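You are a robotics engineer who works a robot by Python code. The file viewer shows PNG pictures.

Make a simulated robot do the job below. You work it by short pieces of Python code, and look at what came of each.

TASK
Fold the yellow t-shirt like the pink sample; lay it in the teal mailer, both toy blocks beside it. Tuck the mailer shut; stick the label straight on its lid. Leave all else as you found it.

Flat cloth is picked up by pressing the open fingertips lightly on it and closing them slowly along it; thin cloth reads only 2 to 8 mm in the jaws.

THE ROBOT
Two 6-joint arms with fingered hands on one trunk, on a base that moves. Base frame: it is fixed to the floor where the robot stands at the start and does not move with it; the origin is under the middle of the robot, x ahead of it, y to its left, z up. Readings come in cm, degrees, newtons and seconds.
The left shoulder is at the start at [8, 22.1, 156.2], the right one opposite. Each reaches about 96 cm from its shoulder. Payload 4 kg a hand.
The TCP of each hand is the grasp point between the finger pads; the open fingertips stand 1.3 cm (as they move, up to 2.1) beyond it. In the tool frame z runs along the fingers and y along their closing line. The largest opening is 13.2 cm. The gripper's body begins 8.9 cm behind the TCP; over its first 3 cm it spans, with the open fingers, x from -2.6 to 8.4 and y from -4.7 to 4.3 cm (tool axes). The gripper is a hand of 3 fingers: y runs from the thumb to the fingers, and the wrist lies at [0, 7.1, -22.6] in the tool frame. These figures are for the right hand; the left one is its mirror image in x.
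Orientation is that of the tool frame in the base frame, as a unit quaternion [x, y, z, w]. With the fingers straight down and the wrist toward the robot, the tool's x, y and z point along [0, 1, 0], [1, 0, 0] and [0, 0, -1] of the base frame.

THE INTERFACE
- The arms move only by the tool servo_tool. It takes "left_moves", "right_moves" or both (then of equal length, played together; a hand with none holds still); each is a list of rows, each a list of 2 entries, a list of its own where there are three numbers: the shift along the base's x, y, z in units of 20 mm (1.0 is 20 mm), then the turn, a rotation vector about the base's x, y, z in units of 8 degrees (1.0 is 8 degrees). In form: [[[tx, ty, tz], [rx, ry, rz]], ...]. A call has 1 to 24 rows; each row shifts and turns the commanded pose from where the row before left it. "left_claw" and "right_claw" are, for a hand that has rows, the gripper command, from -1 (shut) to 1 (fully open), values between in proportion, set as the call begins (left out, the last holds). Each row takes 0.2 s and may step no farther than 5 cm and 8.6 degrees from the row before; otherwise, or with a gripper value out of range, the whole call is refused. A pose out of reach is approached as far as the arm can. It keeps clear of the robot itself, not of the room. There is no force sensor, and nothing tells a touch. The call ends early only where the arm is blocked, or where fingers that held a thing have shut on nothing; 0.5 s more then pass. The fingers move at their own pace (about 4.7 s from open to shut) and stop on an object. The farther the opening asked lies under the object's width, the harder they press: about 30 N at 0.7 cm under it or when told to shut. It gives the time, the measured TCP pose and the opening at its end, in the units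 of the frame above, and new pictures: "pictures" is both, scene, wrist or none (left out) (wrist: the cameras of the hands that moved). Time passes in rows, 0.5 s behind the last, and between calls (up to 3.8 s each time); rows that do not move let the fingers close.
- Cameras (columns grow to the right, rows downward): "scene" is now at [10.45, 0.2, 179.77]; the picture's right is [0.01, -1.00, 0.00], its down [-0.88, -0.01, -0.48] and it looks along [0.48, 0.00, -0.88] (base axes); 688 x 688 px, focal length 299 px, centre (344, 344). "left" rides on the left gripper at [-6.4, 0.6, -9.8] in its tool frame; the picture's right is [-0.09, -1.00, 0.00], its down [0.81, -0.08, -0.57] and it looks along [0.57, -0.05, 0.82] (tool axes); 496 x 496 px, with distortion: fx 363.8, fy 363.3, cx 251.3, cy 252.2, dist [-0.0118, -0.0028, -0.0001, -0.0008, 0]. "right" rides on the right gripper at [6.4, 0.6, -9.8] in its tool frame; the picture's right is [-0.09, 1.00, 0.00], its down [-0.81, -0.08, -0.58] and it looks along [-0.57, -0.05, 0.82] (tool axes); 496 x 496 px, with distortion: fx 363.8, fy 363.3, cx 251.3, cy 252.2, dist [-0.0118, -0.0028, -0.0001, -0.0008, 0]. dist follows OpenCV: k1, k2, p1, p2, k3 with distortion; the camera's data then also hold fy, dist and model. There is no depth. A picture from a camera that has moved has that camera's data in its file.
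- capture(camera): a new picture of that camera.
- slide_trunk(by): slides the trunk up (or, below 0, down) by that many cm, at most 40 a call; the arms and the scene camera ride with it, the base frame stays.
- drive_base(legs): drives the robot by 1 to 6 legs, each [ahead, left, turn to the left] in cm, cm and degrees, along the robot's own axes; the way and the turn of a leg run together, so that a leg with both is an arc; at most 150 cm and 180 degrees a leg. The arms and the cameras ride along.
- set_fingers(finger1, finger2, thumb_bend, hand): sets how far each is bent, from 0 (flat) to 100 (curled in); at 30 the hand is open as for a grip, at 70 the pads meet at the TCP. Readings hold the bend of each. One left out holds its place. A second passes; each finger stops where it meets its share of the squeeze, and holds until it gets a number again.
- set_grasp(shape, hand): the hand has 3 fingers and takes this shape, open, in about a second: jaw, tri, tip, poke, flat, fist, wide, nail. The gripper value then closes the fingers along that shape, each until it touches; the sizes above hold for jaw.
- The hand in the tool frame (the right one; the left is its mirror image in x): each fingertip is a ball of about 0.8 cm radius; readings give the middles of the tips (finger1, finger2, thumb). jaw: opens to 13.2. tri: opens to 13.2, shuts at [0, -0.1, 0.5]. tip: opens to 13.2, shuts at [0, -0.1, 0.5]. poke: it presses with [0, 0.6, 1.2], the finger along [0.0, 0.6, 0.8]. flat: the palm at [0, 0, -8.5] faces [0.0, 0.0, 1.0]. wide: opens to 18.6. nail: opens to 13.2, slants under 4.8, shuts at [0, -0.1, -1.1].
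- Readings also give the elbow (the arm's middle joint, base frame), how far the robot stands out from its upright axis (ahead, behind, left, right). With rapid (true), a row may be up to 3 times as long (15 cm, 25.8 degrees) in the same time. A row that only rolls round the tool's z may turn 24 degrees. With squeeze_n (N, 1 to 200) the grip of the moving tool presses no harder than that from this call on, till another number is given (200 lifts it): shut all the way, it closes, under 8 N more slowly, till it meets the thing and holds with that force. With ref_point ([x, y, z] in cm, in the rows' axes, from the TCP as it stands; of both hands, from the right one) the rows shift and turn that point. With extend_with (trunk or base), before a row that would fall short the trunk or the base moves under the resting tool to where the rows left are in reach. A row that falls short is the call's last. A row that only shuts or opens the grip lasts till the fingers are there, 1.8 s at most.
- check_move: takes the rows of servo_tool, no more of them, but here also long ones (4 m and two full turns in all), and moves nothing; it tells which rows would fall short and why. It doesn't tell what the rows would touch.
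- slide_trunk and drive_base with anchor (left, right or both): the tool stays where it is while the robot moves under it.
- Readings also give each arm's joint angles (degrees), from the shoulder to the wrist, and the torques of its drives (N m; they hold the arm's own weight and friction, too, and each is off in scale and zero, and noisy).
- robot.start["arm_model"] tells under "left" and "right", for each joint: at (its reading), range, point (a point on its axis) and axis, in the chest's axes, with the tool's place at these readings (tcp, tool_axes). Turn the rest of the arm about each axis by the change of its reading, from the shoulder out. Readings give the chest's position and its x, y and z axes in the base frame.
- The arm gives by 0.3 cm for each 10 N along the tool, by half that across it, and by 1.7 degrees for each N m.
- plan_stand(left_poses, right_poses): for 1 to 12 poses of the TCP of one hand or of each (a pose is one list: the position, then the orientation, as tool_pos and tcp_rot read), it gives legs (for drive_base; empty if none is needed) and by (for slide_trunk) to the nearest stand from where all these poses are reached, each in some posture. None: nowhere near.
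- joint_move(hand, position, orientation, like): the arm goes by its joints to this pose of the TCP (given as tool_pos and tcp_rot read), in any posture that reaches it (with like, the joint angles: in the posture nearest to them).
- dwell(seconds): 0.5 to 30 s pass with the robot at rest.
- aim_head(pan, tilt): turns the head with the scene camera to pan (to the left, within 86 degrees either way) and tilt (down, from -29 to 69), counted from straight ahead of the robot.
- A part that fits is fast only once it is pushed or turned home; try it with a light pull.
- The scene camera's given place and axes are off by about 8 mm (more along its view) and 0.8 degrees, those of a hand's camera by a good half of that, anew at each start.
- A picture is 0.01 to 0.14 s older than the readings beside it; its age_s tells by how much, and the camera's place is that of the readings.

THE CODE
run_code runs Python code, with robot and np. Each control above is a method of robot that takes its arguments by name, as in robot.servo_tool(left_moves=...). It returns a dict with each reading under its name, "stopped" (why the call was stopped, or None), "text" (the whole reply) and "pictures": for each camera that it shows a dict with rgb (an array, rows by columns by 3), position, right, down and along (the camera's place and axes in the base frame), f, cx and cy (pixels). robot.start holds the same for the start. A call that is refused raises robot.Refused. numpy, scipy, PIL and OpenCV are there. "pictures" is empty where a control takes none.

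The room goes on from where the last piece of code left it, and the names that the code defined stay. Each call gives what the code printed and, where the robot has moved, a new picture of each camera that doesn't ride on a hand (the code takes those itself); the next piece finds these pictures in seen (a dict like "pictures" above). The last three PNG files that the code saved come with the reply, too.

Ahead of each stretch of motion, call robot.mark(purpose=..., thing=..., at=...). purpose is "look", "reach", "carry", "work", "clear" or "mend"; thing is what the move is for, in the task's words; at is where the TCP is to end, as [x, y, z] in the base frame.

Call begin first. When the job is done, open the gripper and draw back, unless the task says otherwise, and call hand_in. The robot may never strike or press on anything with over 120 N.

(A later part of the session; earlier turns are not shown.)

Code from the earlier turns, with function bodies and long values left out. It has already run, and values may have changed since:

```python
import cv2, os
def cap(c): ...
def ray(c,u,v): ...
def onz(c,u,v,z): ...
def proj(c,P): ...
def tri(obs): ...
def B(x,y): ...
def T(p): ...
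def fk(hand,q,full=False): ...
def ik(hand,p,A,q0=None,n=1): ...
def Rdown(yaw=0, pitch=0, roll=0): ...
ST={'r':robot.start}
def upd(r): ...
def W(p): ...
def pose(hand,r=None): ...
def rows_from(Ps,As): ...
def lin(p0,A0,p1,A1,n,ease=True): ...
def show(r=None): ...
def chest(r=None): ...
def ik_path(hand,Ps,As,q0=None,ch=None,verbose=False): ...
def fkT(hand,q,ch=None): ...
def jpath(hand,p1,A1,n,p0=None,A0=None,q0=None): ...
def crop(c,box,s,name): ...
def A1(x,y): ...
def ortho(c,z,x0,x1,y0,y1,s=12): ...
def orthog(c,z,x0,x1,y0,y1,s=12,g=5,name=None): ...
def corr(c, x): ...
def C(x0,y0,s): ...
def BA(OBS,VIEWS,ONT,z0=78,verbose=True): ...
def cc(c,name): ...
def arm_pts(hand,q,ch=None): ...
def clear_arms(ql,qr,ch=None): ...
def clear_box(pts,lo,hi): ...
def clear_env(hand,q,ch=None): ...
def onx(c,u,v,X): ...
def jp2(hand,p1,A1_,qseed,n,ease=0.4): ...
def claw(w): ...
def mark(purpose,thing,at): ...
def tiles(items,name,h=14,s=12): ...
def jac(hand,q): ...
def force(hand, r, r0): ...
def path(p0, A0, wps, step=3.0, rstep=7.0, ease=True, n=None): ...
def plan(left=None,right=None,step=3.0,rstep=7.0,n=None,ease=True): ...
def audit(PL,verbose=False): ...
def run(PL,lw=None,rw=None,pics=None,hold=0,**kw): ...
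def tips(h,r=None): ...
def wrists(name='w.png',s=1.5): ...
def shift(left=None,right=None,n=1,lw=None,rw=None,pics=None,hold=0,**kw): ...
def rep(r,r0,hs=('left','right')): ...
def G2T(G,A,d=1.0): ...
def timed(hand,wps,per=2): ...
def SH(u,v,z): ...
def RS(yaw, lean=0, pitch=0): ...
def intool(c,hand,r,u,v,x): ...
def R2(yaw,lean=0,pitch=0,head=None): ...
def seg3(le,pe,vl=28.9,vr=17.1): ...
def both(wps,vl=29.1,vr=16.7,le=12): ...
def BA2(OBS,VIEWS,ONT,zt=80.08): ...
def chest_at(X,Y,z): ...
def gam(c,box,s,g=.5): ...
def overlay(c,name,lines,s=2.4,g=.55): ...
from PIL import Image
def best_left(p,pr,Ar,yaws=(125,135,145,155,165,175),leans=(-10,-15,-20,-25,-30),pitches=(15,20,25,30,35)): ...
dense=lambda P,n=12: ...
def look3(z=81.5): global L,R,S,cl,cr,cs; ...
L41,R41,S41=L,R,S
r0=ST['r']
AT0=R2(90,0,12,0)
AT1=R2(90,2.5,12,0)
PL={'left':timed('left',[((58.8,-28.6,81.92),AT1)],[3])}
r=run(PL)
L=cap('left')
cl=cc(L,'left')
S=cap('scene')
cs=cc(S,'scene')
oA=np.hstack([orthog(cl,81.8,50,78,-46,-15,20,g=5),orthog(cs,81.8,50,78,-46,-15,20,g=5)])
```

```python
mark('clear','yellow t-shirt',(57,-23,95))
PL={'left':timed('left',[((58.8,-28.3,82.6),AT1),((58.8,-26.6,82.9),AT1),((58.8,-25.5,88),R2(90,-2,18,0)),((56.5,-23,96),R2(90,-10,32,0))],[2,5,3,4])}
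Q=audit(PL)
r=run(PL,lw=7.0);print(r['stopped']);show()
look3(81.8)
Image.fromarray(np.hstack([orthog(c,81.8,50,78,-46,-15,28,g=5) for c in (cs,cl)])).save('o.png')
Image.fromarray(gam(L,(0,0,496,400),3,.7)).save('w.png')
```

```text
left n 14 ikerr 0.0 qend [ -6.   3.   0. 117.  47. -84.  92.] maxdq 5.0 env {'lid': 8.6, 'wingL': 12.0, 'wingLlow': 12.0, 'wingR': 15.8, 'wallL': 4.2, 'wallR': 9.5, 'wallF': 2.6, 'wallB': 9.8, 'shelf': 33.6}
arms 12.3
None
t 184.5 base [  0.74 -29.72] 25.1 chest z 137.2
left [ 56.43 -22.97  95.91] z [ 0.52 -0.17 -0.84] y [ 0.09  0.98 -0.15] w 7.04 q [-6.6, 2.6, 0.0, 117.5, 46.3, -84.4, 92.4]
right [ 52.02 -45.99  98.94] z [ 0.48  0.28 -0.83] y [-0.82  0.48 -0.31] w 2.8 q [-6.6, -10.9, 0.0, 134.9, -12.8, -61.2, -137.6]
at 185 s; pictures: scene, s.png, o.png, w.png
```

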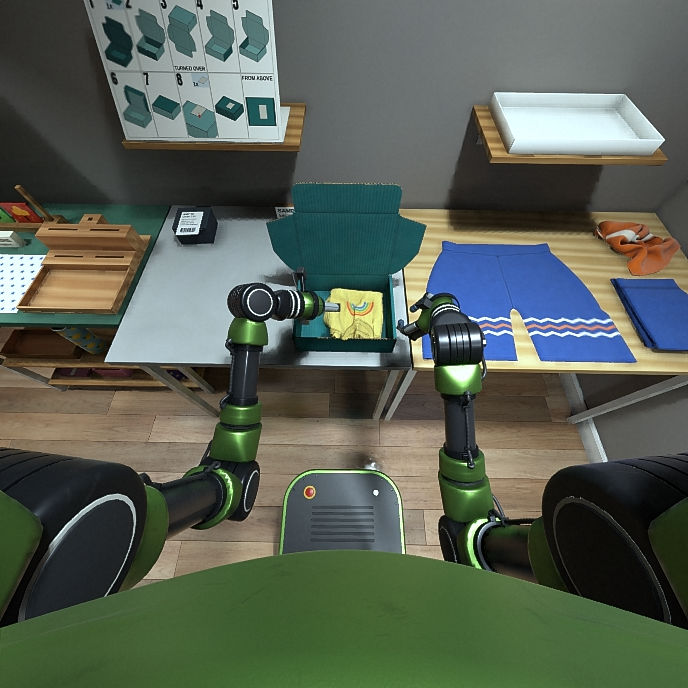

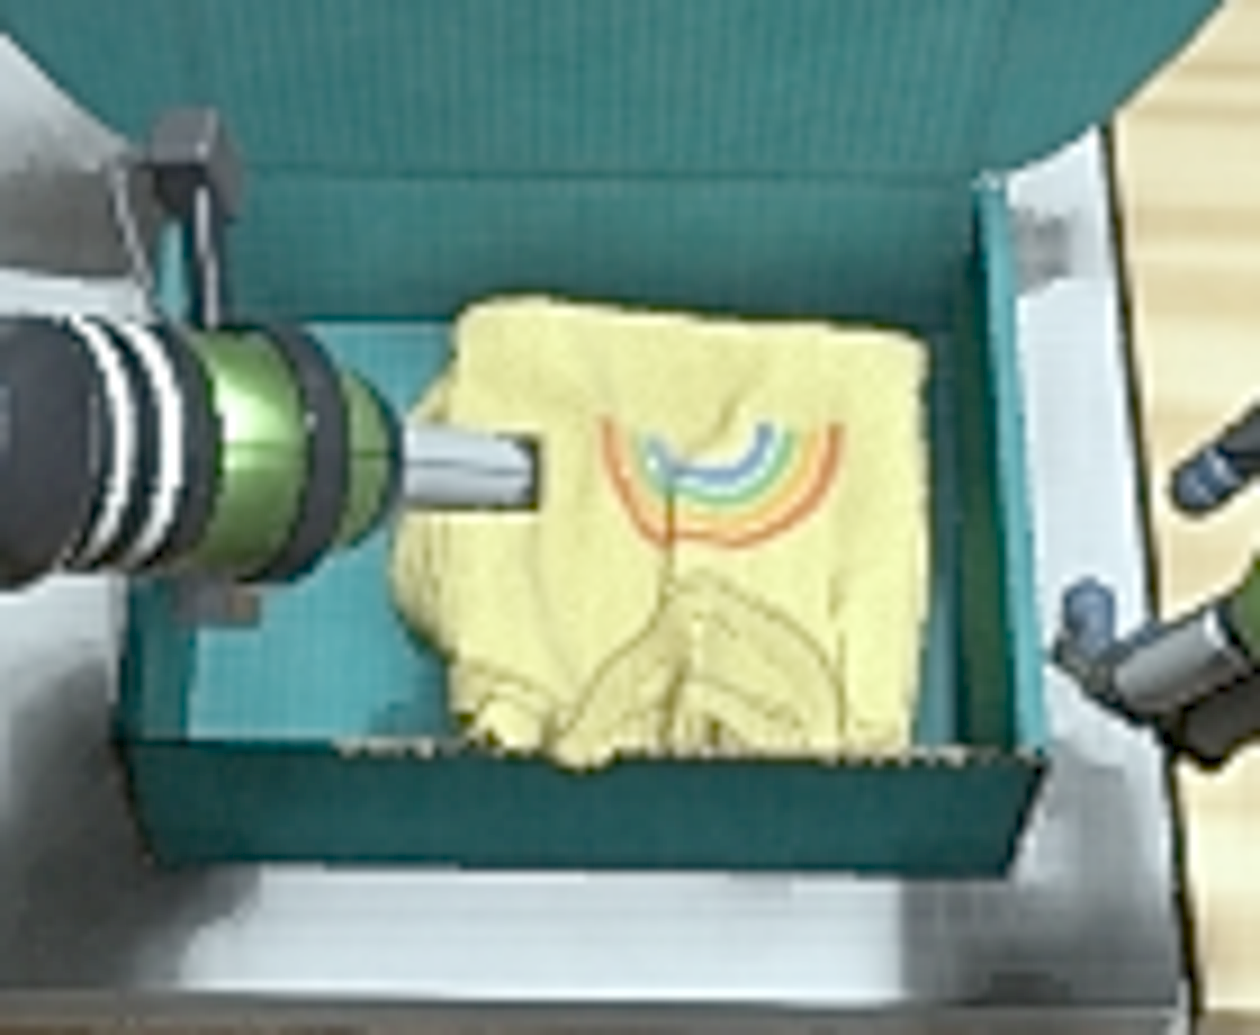

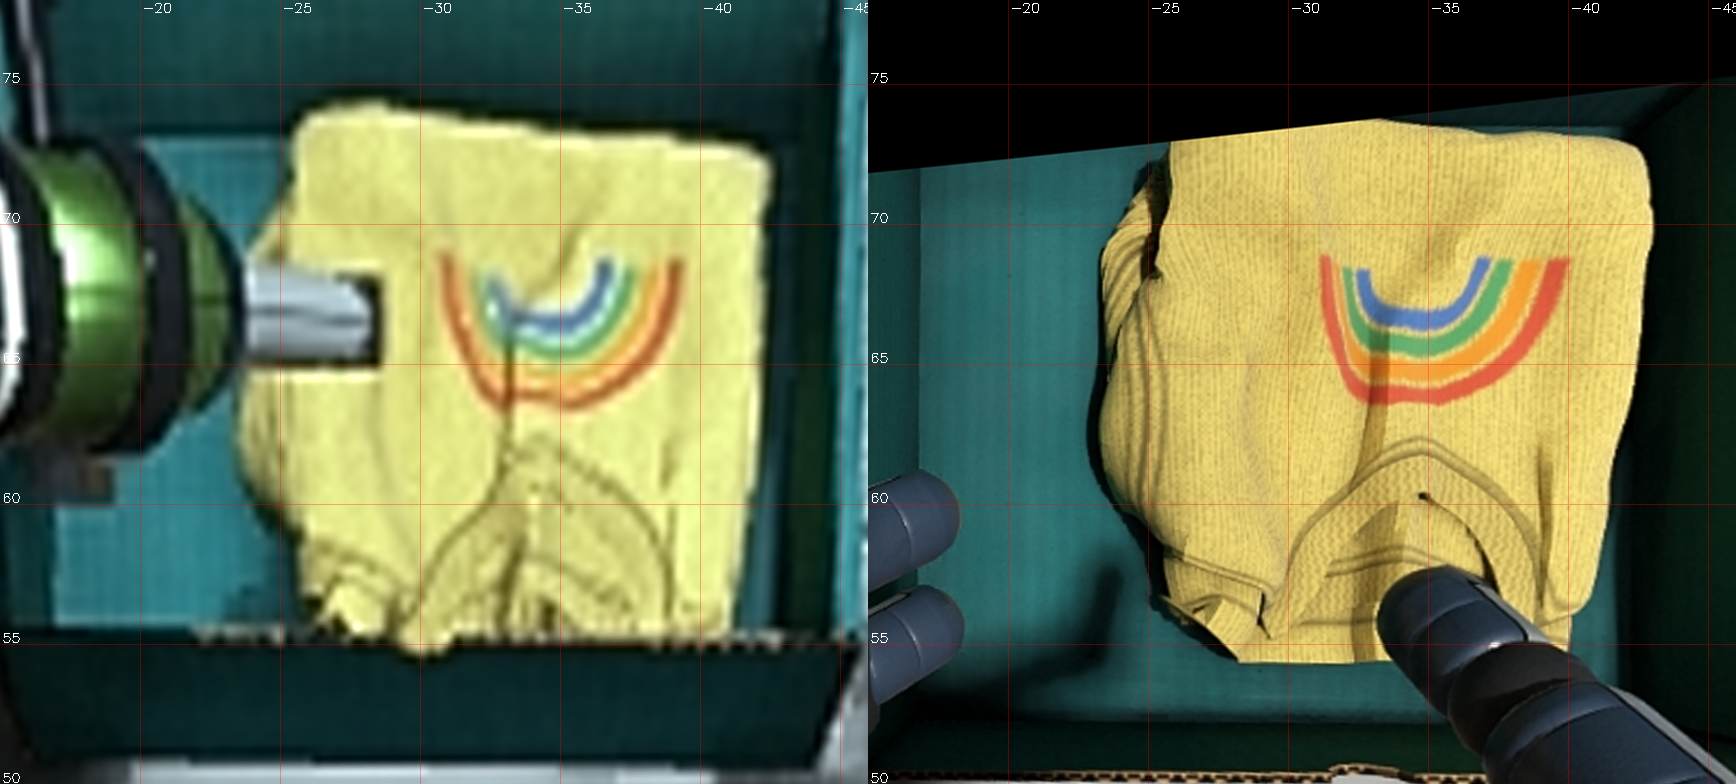

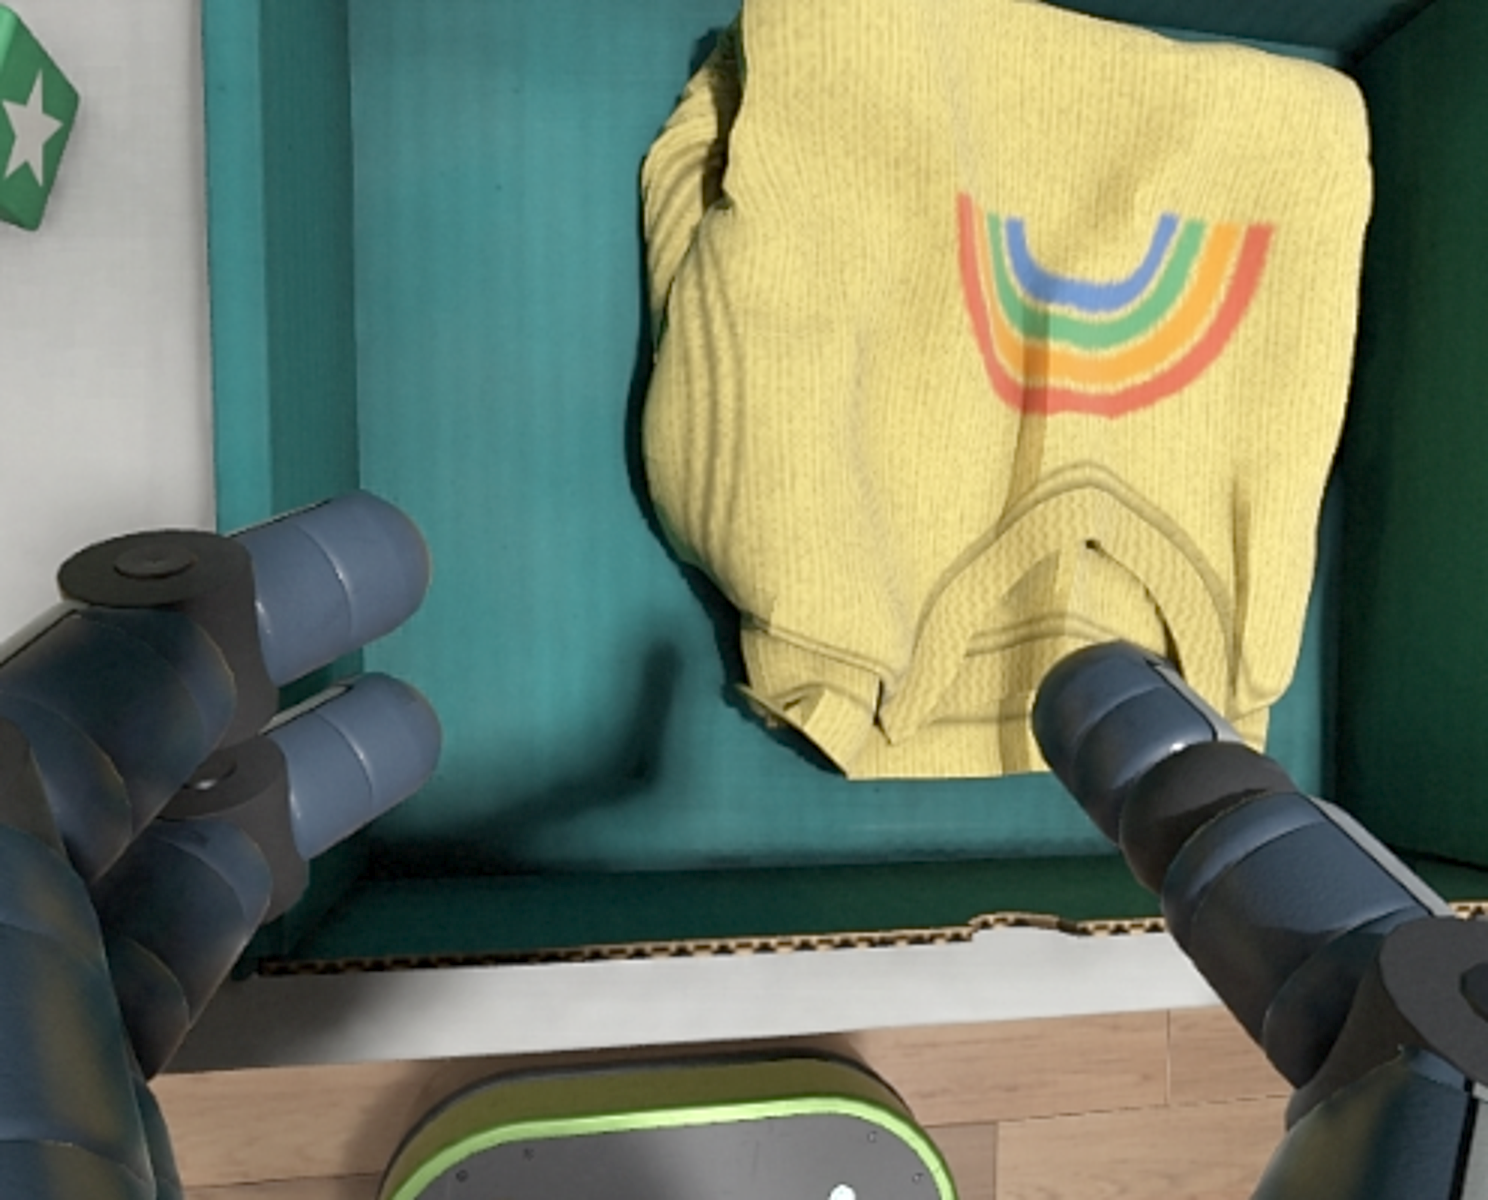

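```python
L43,S43=L,S
r0=ST['r']
AT1=R2(90,2,13,0)
PL={'left':timed('left',[((63.5,-25.8,90),R2(90,-2,19,0)),((65.8,-26.8,85),AT1),((65.8,-26.8,82.15),AT1)],[4,3,3])}
Q=audit(PL)
mark('mend','yellow t-shirt',(65.8,-26.8,82.15))
r=run(PL,lw=8.4);print(r['stopped']);rep(r,r0,('left',));print(tips('left'))
L=cap('left');cl=cc(L,'left')
Image.fromarray(gam(L,(0,0,496,496),2.2,.6)).save('l.png')
```

```text
left n 10 ikerr 0.0 qend [-13.  25.   0.  70.  35. -76.  96.] maxdq 6.0 env {'lid': 1.8, 'wingL': 7.8, 'wingLlow': 8.0, 'wingR': 14.3, 'wallL': 4.9, 'wallR': 11.3, 'wallF': 6.9, 'wallB': 4.5, 'shelf': 28.1}
arms 15.9
None
left [ 65.82 -26.93  82.34] F [ 1.17 -1.21 -3.99] bend [45.0, 45.0, 45.0] w 8.32 tipz [82.16 81.75 81.86]
[[ 67.11 -22.03  82.16]
 [ 64.71 -22.06  81.75]
 [ 65.93 -31.93  81.86]]
at 187 s; pictures: scene, l.png
```

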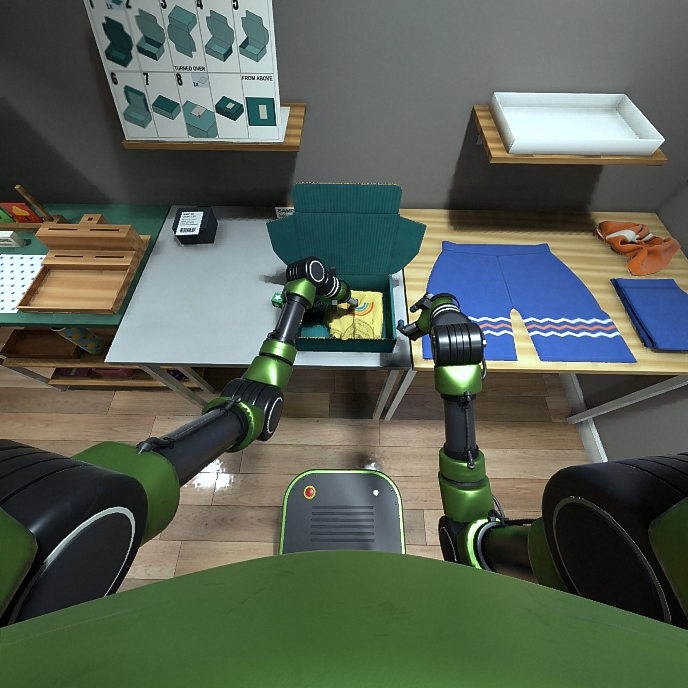

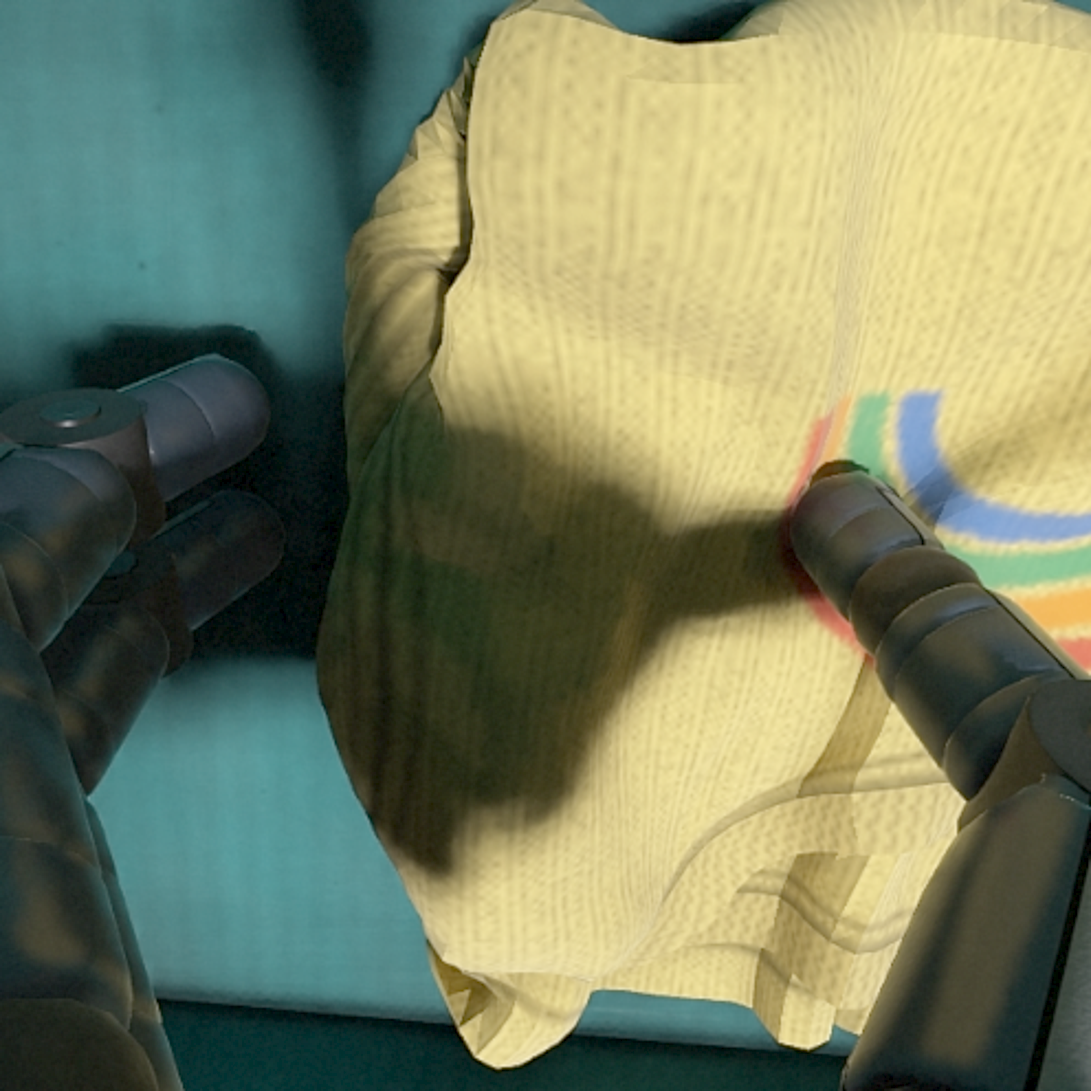

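```python
def sweep(c1,c2,box,zs,s=14,win=21):
    best=None
    sc=[]
    for z in zs:
        a=ortho(c1,z,*box,s).astype(np.float32).mean(2);b=ortho(c2,z,*box,s).astype(np.float32).mean(2)
        m=(a>1)&(b>1)
        a=np.log(a+5);b=np.log(b+5)
        a-=cv2.GaussianBlur(a,(0,0),4);b-=cv2.GaussianBlur(b,(0,0),4)
        a=np.clip(cv2.GaussianBlur(a,(0,0),.8),-.05,.05);b=np.clip(cv2.GaussianBlur(b,(0,0),.8),-.05,.05)
        f=lambda x:cv2.GaussianBlur(x,(0,0),win/3)
        n=f(a*b)/np.sqrt(f(a*a)*f(b*b)+1e-10);n[~m]=-1;sc.append(n)
    sc=np.array(sc);return np.array(zs)[sc.argmax(0)],sc.max(0)
Z,N=sweep(cc(L43,'left'),cl,(54,74,-36,-22),np.arange(80,87,.1))
for X in range(72,54,-2):
    print(X,' '.join('%5.1f(%.1f)'%(Z[(74-X)*14,int((-22-Y)*14)],N[(74-X)*14,int((-22-Y)*14)]) for Y in (-24,-25,-26,-27,-28,-29,-30,-32,-34)))
a=cc(L43,'left')
for nm,p,q in (('notch',(728/3,205/3),(447/2.2,295/2.2)),('bluetop',(1013/3,218/3),(920/2.2,392/2.2))):
    P,e=tri([(a,*p),(cl,*q)]);print(nm,T(P),e)
```

```text
72  80.5(0.5)  82.6(0.6)  82.7(0.8)  82.7(0.7)  83.7(0.6)  82.9(0.7)  82.9(0.8)  82.8(0.6)  80.9(-0.0)
70  81.4(0.6)  81.5(0.7)  81.6(0.6)  84.5(0.2)  84.7(0.2)  84.7(0.2)  84.4(0.3)  81.0(0.1)  81.2(0.1)
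68  80.0(0.4)  81.6(0.5)  82.1(0.6)  83.2(0.2)  83.1(0.2)  83.0(0.4)  84.5(0.3)  85.7(0.2)  82.3(0.2)
66  86.0(0.3)  86.4(0.3)  83.4(0.2)  83.3(0.2)  80.8(0.2)  81.7(0.2)  85.8(0.1)  83.9(0.4)  80.6(0.3)
64  81.8(0.7)  83.4(0.7)  83.7(0.4)  81.1(0.2)  84.5(0.2)  83.4(0.2)  83.9(0.2)  81.4(0.6)  82.6(0.3)
62  83.4(0.4)  81.4(0.5)  86.3(0.3)  81.8(0.2)  86.6(0.1)  86.9(0.2)  81.9(0.5)  81.2(0.7)  85.7(0.2)
60  81.6(0.4)  85.7(0.2)  83.6(0.3)  84.2(0.3)  86.7(0.1)  85.9(0.2)  81.5(0.5)  81.3(0.8)  82.8(0.3)
58  81.7(0.5)  81.3(0.4)  81.0(0.5)  83.9(0.4)  83.4(0.5)  83.3(0.3)  81.4(0.6)  81.0(0.6)  85.0(0.5)
56  82.9(0.4)  82.6(0.4)  82.3(0.5)  83.7(0.5)  83.3(0.6)  83.1(0.4)  83.4(0.5)  80.9(0.7)  81.8(0.3)
notch [ 68.7  -25.3   80.88] [0.3001023510084828, 0.3001023510084799]
bluetop [ 68.26 -32.44  81.99] [0.1217493075821889, 0.12174930758220766]
at 187 s; pictures: none, as the robot has not moved
```

```python
mark('mend','yellow t-shirt',(65.8,-26.8,82.15))
r1=ST['r']
r=upd(robot.set_fingers(finger1=70,finger2=70,hand='left'));print(r['stopped']);rep(r,r1,('left',));print(tips('left'))
L=cap('left');cl=cc(L,'left')
Image.fromarray(gam(L,(0,0,496,496),2.2,.6)).save('l.png')
```

```text
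None
left [ 65.84 -26.9   82.32] F [0.18 0.14 0.22] bend [61.0, 60.0, 45.0] w 5.84 tipz [81.8  81.31 81.81]
[[ 67.18 -24.72  81.8 ]
 [ 64.79 -24.57  81.31]
 [ 65.99 -32.09  81.81]]
at 189 s; pictures: scene, l.png
```

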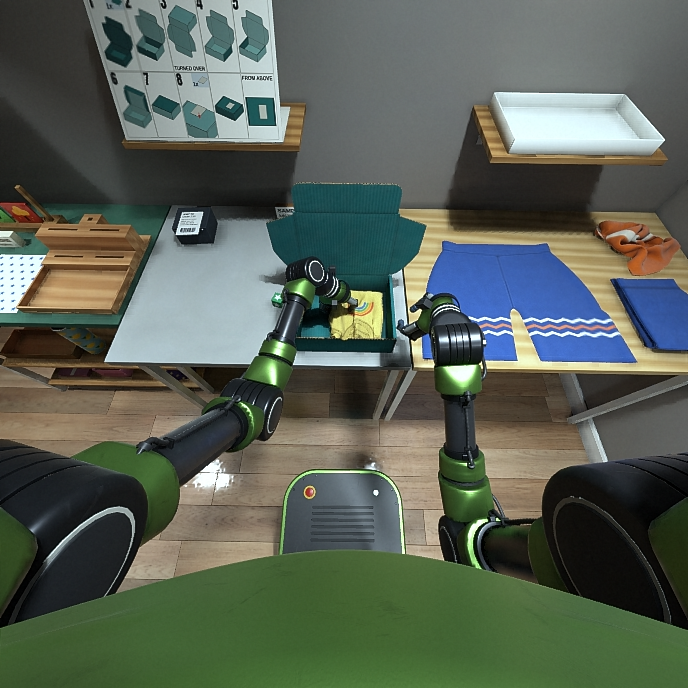

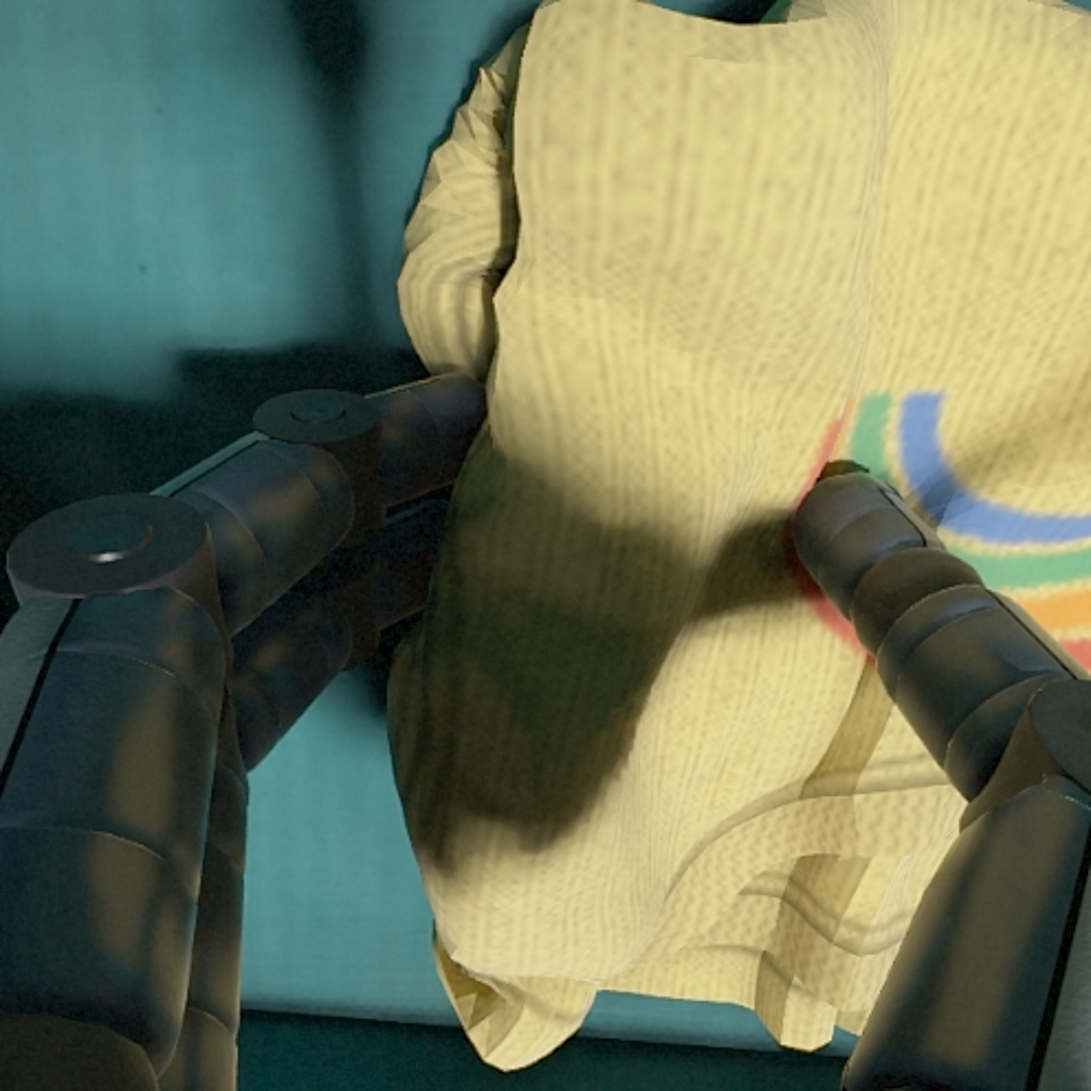

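```python
r=upd(robot.dwell(seconds=0.5));rep(r,r1,('left',));print(tips('left'))
L=cap('left');cl=cc(L,'left')
Image.fromarray(gam(L,(0,0,496,496),2.2,.6)).save('l.png')
```

```text
left [ 65.84 -26.9   82.32] F [ 0.24 -0.03 -0.87] bend [70.0, 70.0, 45.0] w 4.56 tipz [82.2  81.68 81.81]
[[ 67.08 -25.97  82.2 ]
 [ 64.8  -26.02  81.68]
 [ 65.99 -32.09  81.81]]
at 190 s; pictures: scene, l.png
```

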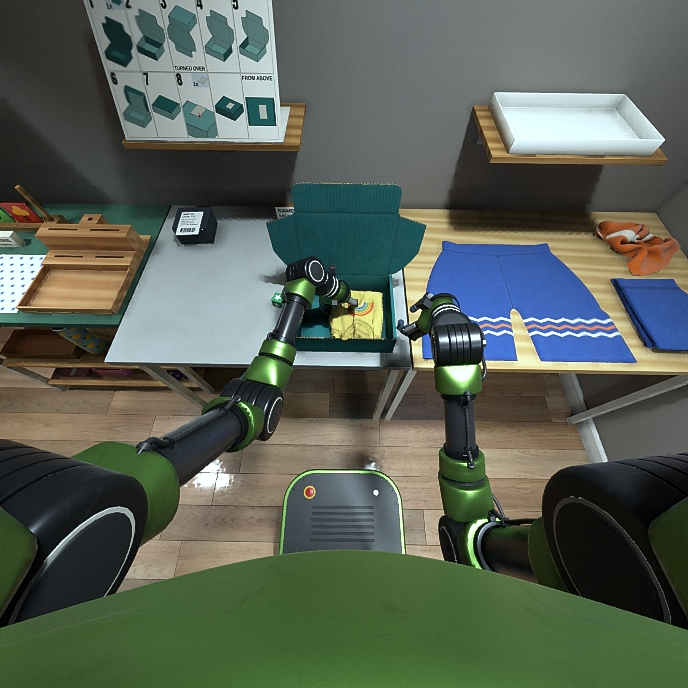

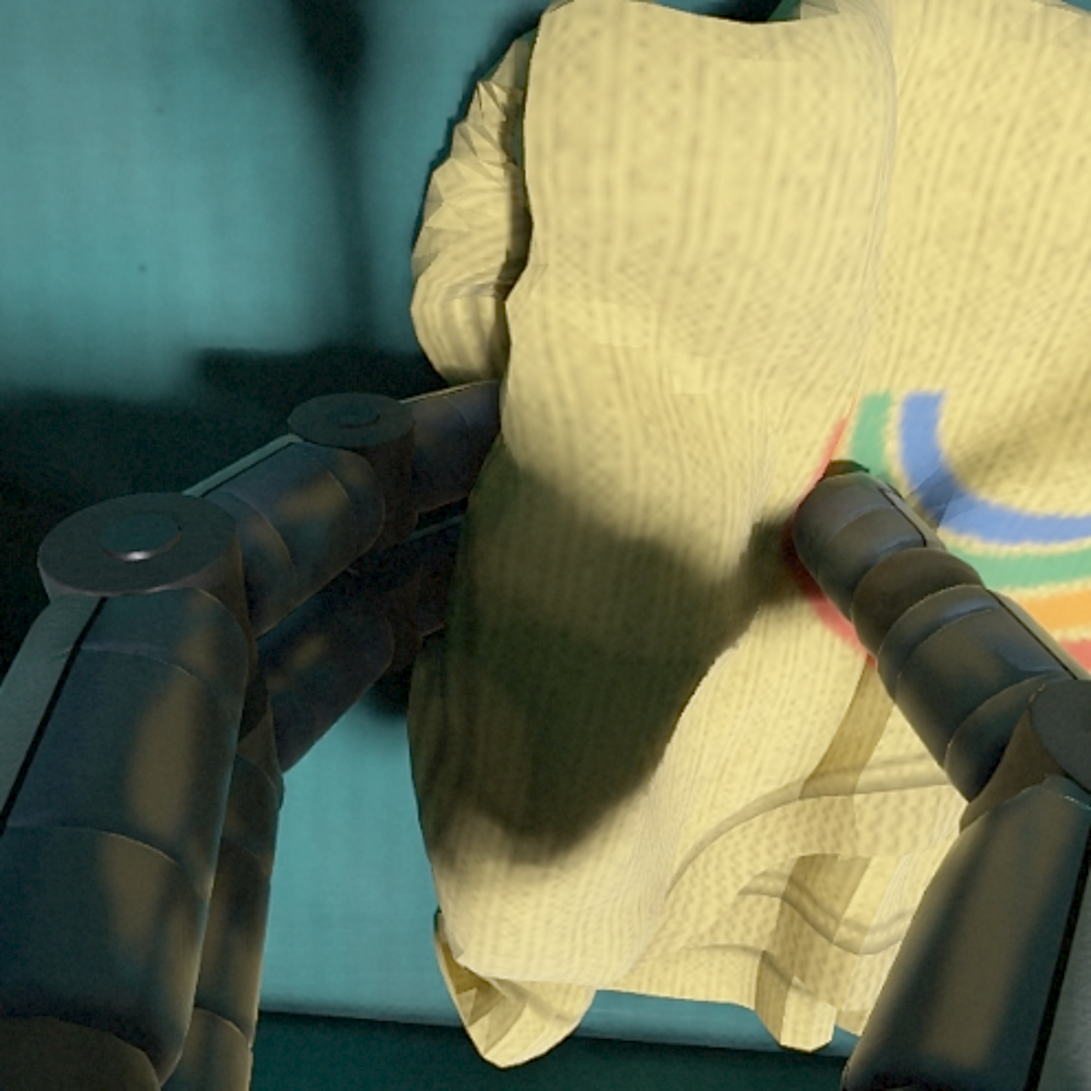

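```python
mark('clear','yellow t-shirt',(57.5,-20,97))
r=upd(robot.set_fingers(finger1=47,finger2=47,hand='left'))
PL={'left':timed('left',[((65.8,-26.8,82.6),AT1),((65.0,-26.2,88),R2(90,0,19,0)),((57.5,-20,97),R2(90,-10,33,0))],[2,3,5])}
Q=audit(PL)
r=run(PL);print(r['stopped']);show()
look3(81.8)
Image.fromarray(np.hstack([orthog(c,81.8,50,78,-46,-5,21,g=5) for c in (cs,cl)])).save('o.png')
Image.fromarray(gam(L,(0,0,496,400),3,.7)).save('w.png')
```

```text
left n 10 ikerr 0.0 qend [ -2.   4.   0. 117.  49. -88.  90.] maxdq 7.0 env {'lid': 1.8, 'wingL': 7.8, 'wingLlow': 8.0, 'wingR': 14.5, 'wallL': 4.7, 'wallR': 11.3, 'wallF': 8.0, 'wallB': 4.7, 'shelf': 28.3}
arms 15.9
None
t 194.1 base [  0.74 -29.72] 25.1 chest z 137.2
left [ 57.47 -19.97  96.82] z [ 0.54 -0.17 -0.83] y [ 0.09  0.99 -0.14] w 8.28 q [-2.1, 3.7, 0.0, 117.6, 48.4, -87.4, 89.9]
right [ 52.03 -45.99  98.94] z [ 0.48  0.28 -0.83] y [-0.82  0.48 -0.31] w 2.8 q [-6.6, -10.9, 0.0, 134.9, -12.8, -61.2, -137.6]
at 194 s; pictures: scene, s.png, o.png, w.png
```

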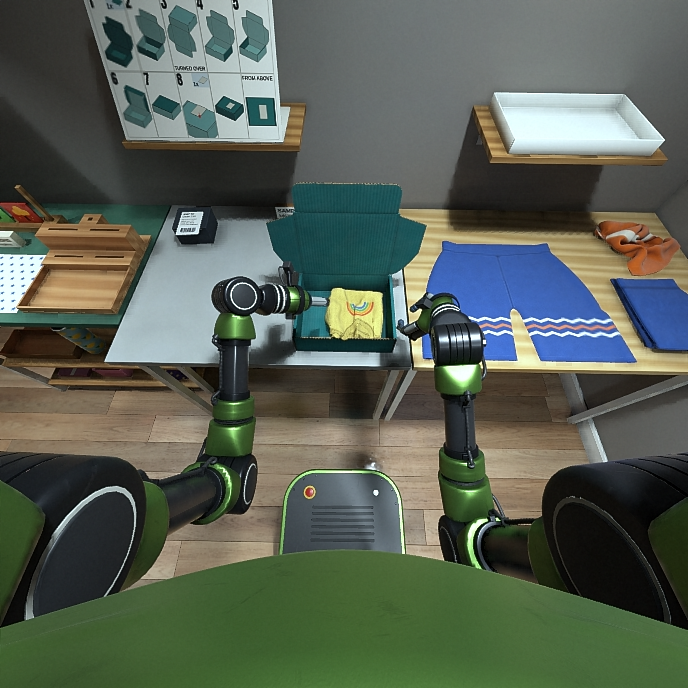

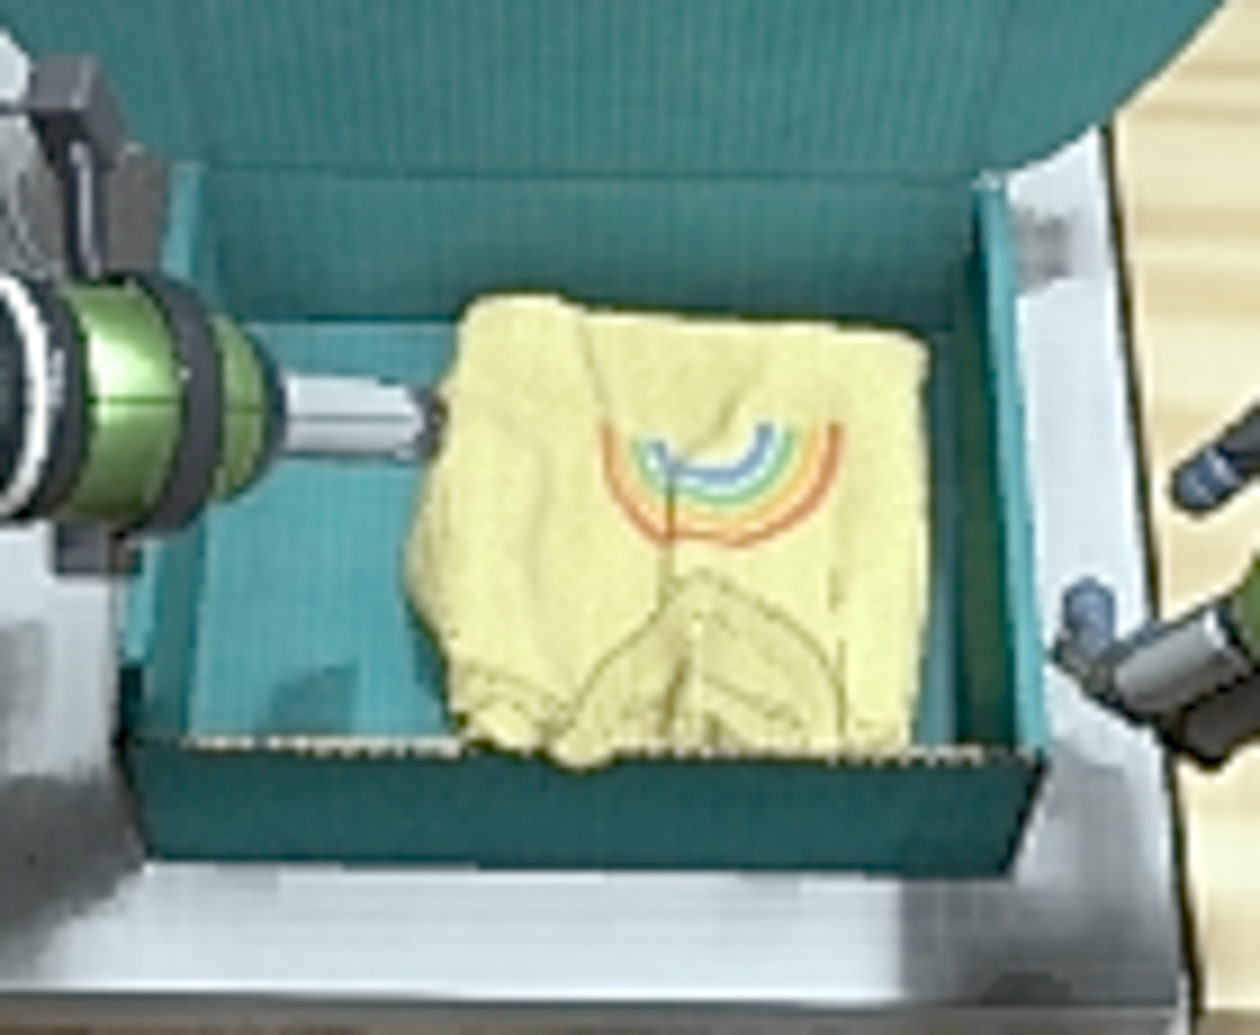

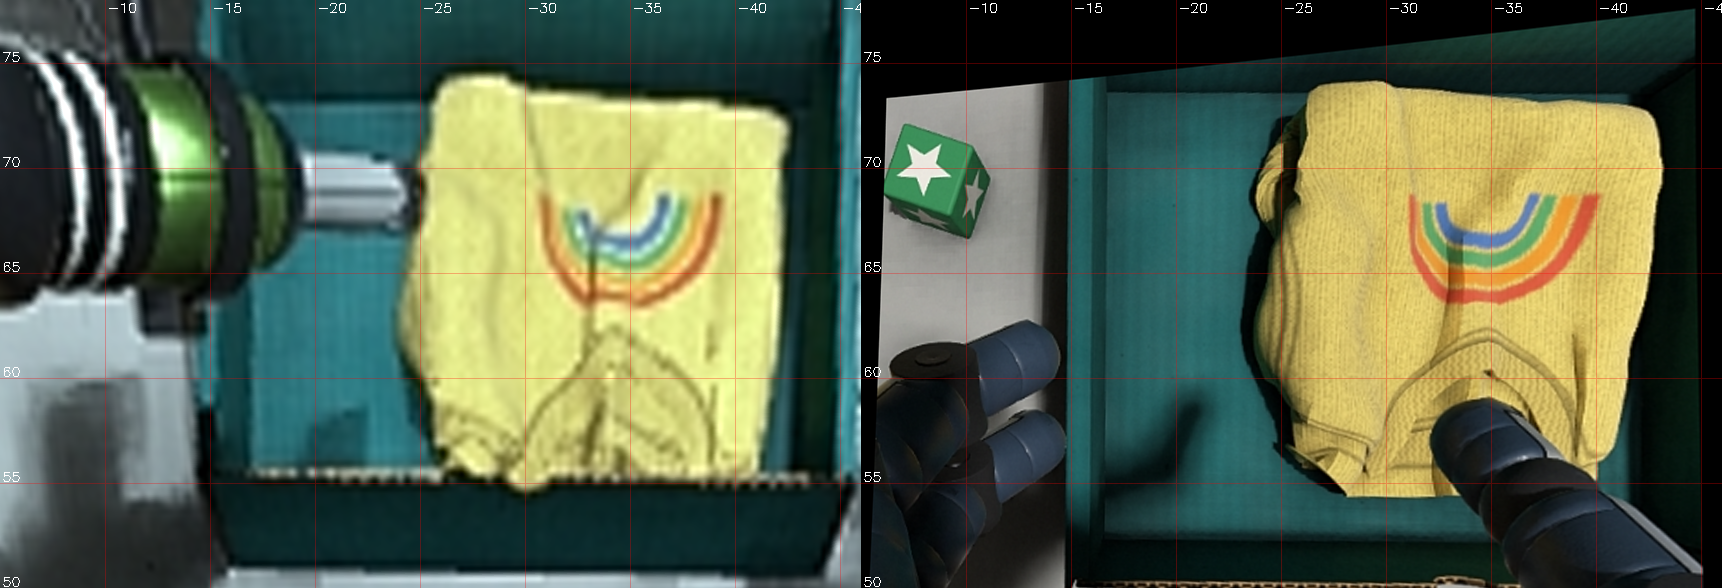

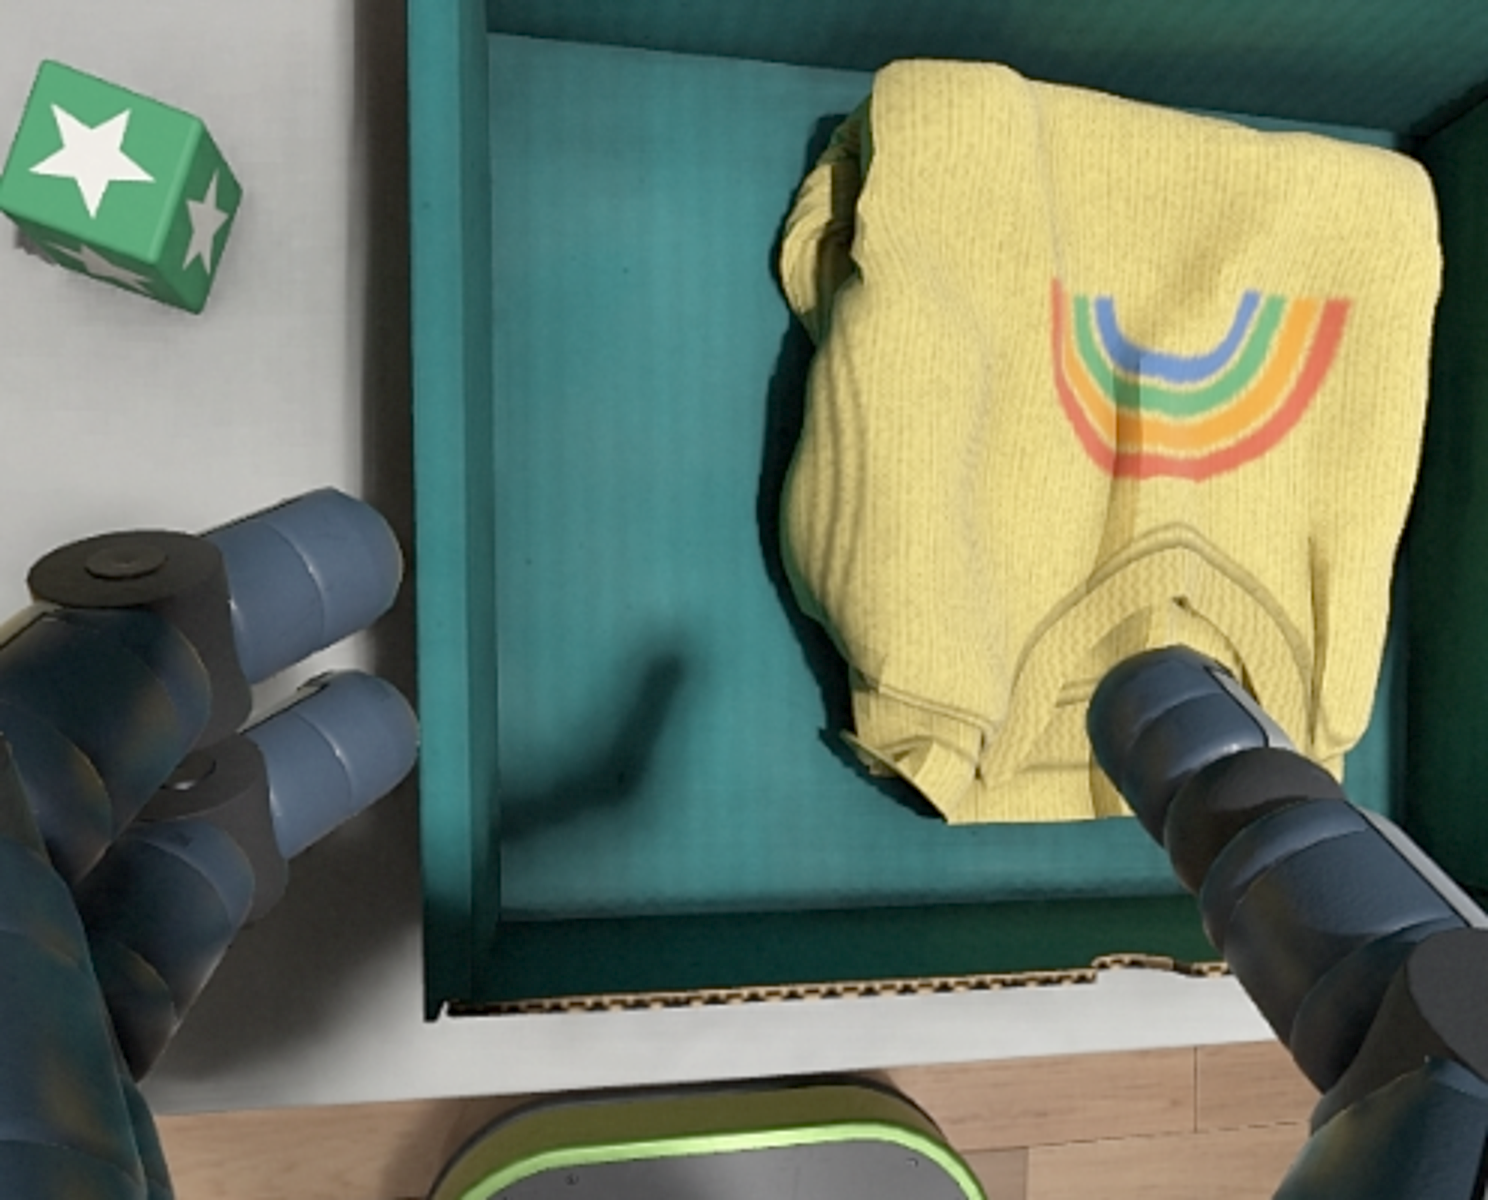

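```python
L44,S44=L,S
P=np.array([T(onz(cl,u/3-.5,v/3-.5,83.27)) for u,v in ((44,58),(203,117),(157,264),(-8,203))]);print(P,P.mean(0))
print('star',T(onz(cl,93/3-.5,158/3-.5,83.27)))
print([round(float(np.degrees(np.arctan2(*(P[i]-P[j])[[1,0]]))),1) for i,j in ((1,2),(0,3),(0,1),(3,2))])
print('bottom',[T(onz(cl,u/3-.5,v/3-.5,80.1)) for u,v in ((243,192),(201,314))])
gb=P.mean(0)
AG=R2(90,0,32,-20)
zg=81.95
pg=np.array([gb[0],gb[1],zg])-AG[:,2]*np.array([1,1,0])*0.45
print(pg)
wl=[((61,-11,96.5),R2(90,-4,32,-12)),(pg-AG[:,2]*3+[0,0.3,5],AG),(pg+[-.4,.2,2.5],AG)]
PL={'left':timed('left',wl,[4,4,3])};Q=audit(PL)
q,e=ik_path('left',[pg],[AG],q0=Q['left'][-1]);print(q.round(),e,clear_env('left',q[0]))
AP=R2(90,0,32,45)
for p in ((67,-21.2,82.3),(59.5,-21.2,82.3)):
    q2,e=ik_path('left',[np.array(p)],[AP],q0=q[0]);print(q2.round(),e,clear_env('left',q2[0]))
```

```text
[[ 71.36  -7.63  83.27]
 [ 70.38 -10.73  83.27]
 [ 67.19  -9.73  83.27]
 [ 68.27  -6.54  83.27]] [69.3  -8.66 83.27]
star [69.35 -8.52 83.27]
[-17.5, -19.3, 72.4, 71.2]
bottom [array([ 70.24, -10.74,  80.1 ]), array([67.24, -9.71, 80.1 ])]
[69.08 -8.58 81.95]
left n 11 ikerr 0.0 qend [ 11.  23.   0.  72.  50. -93.  50.] maxdq 7.0 env {'lid': 8.1, 'wingL': 3.1, 'wingLlow': 4.5, 'wingR': 26.6, 'wallL': 3.5, 'wallR': 22.9, 'wallF': 8.2, 'wallB': 7.2, 'shelf': 26.7}
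arms 20.6
[[ 11.  24.   0.  67.  50. -89.  47.]] [0.] {'lid': 7.8, 'wingL': 2.7, 'wingLlow': 3.8, 'wingR': 32.1, 'wallL': 3.3, 'wallR': 30.8, 'wallF': 10.5, 'wallB': 6.8, 'shelf': 28.9}
[[-20.  16.   0.  79.  -8. -46. 146.]] [0.] {'lid': 5.0, 'wingL': 6.0, 'wingLlow': 6.0, 'wingR': 16.5, 'wallL': 1.9, 'wallR': 13.6, 'wallF': 5.9, 'wallB': 5.0, 'shelf': 31.0}
[[-24.   5.   0.  94. -11. -50. 150.]] [0.] {'lid': 12.5, 'wingL': 13.0, 'wingLlow': 13.0, 'wingR': 21.4, 'wallL': 1.9, 'wallR': 13.6, 'wallF': 0.7, 'wallB': 12.5, 'shelf': 37.6}
at 194 s; pictures: none, as the robot has not moved
```

```python
AG=R2(90,0,32,-18.4)
pg=np.array([69.3,-8.62,82.27])-AG[:,2]*np.array([1,1,0])*0.45
wl=[((61.5,-11.5,96),R2(90,-4,32,-11)),(pg+[-2.2,0.7,6.5],AG),(pg,AG)]
PL={'left':timed('left',wl,[4,4,4])};Q=audit(PL)
mark('reach','green toy block',pg)
r=run(PL,lw=5.2);print(r['stopped']);print(tips('left'),r['left_gripper_width'])
L=cap('left');cl=cc(L,'left')
Image.fromarray(gam(L,(0,0,496,496),2,.7)).save('l.png')
```

```text
left n 12 ikerr 0.0 qend [ 11.  23.   0.  68.  49. -89.  49.] maxdq 6.0 env {'lid': 7.8, 'wingL': 2.7, 'wingLlow': 3.8, 'wingR': 26.6, 'wallL': 3.2, 'wallR': 22.9, 'wallF': 8.2, 'wallB': 6.8, 'shelf': 27.6}
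arms 20.6
None
[[ 71.34  -5.66  82.42]
 [ 69.41  -5.05  81.22]
 [ 68.13 -11.82  81.92]] 5.28
at 197 s; pictures: scene, l.png
```

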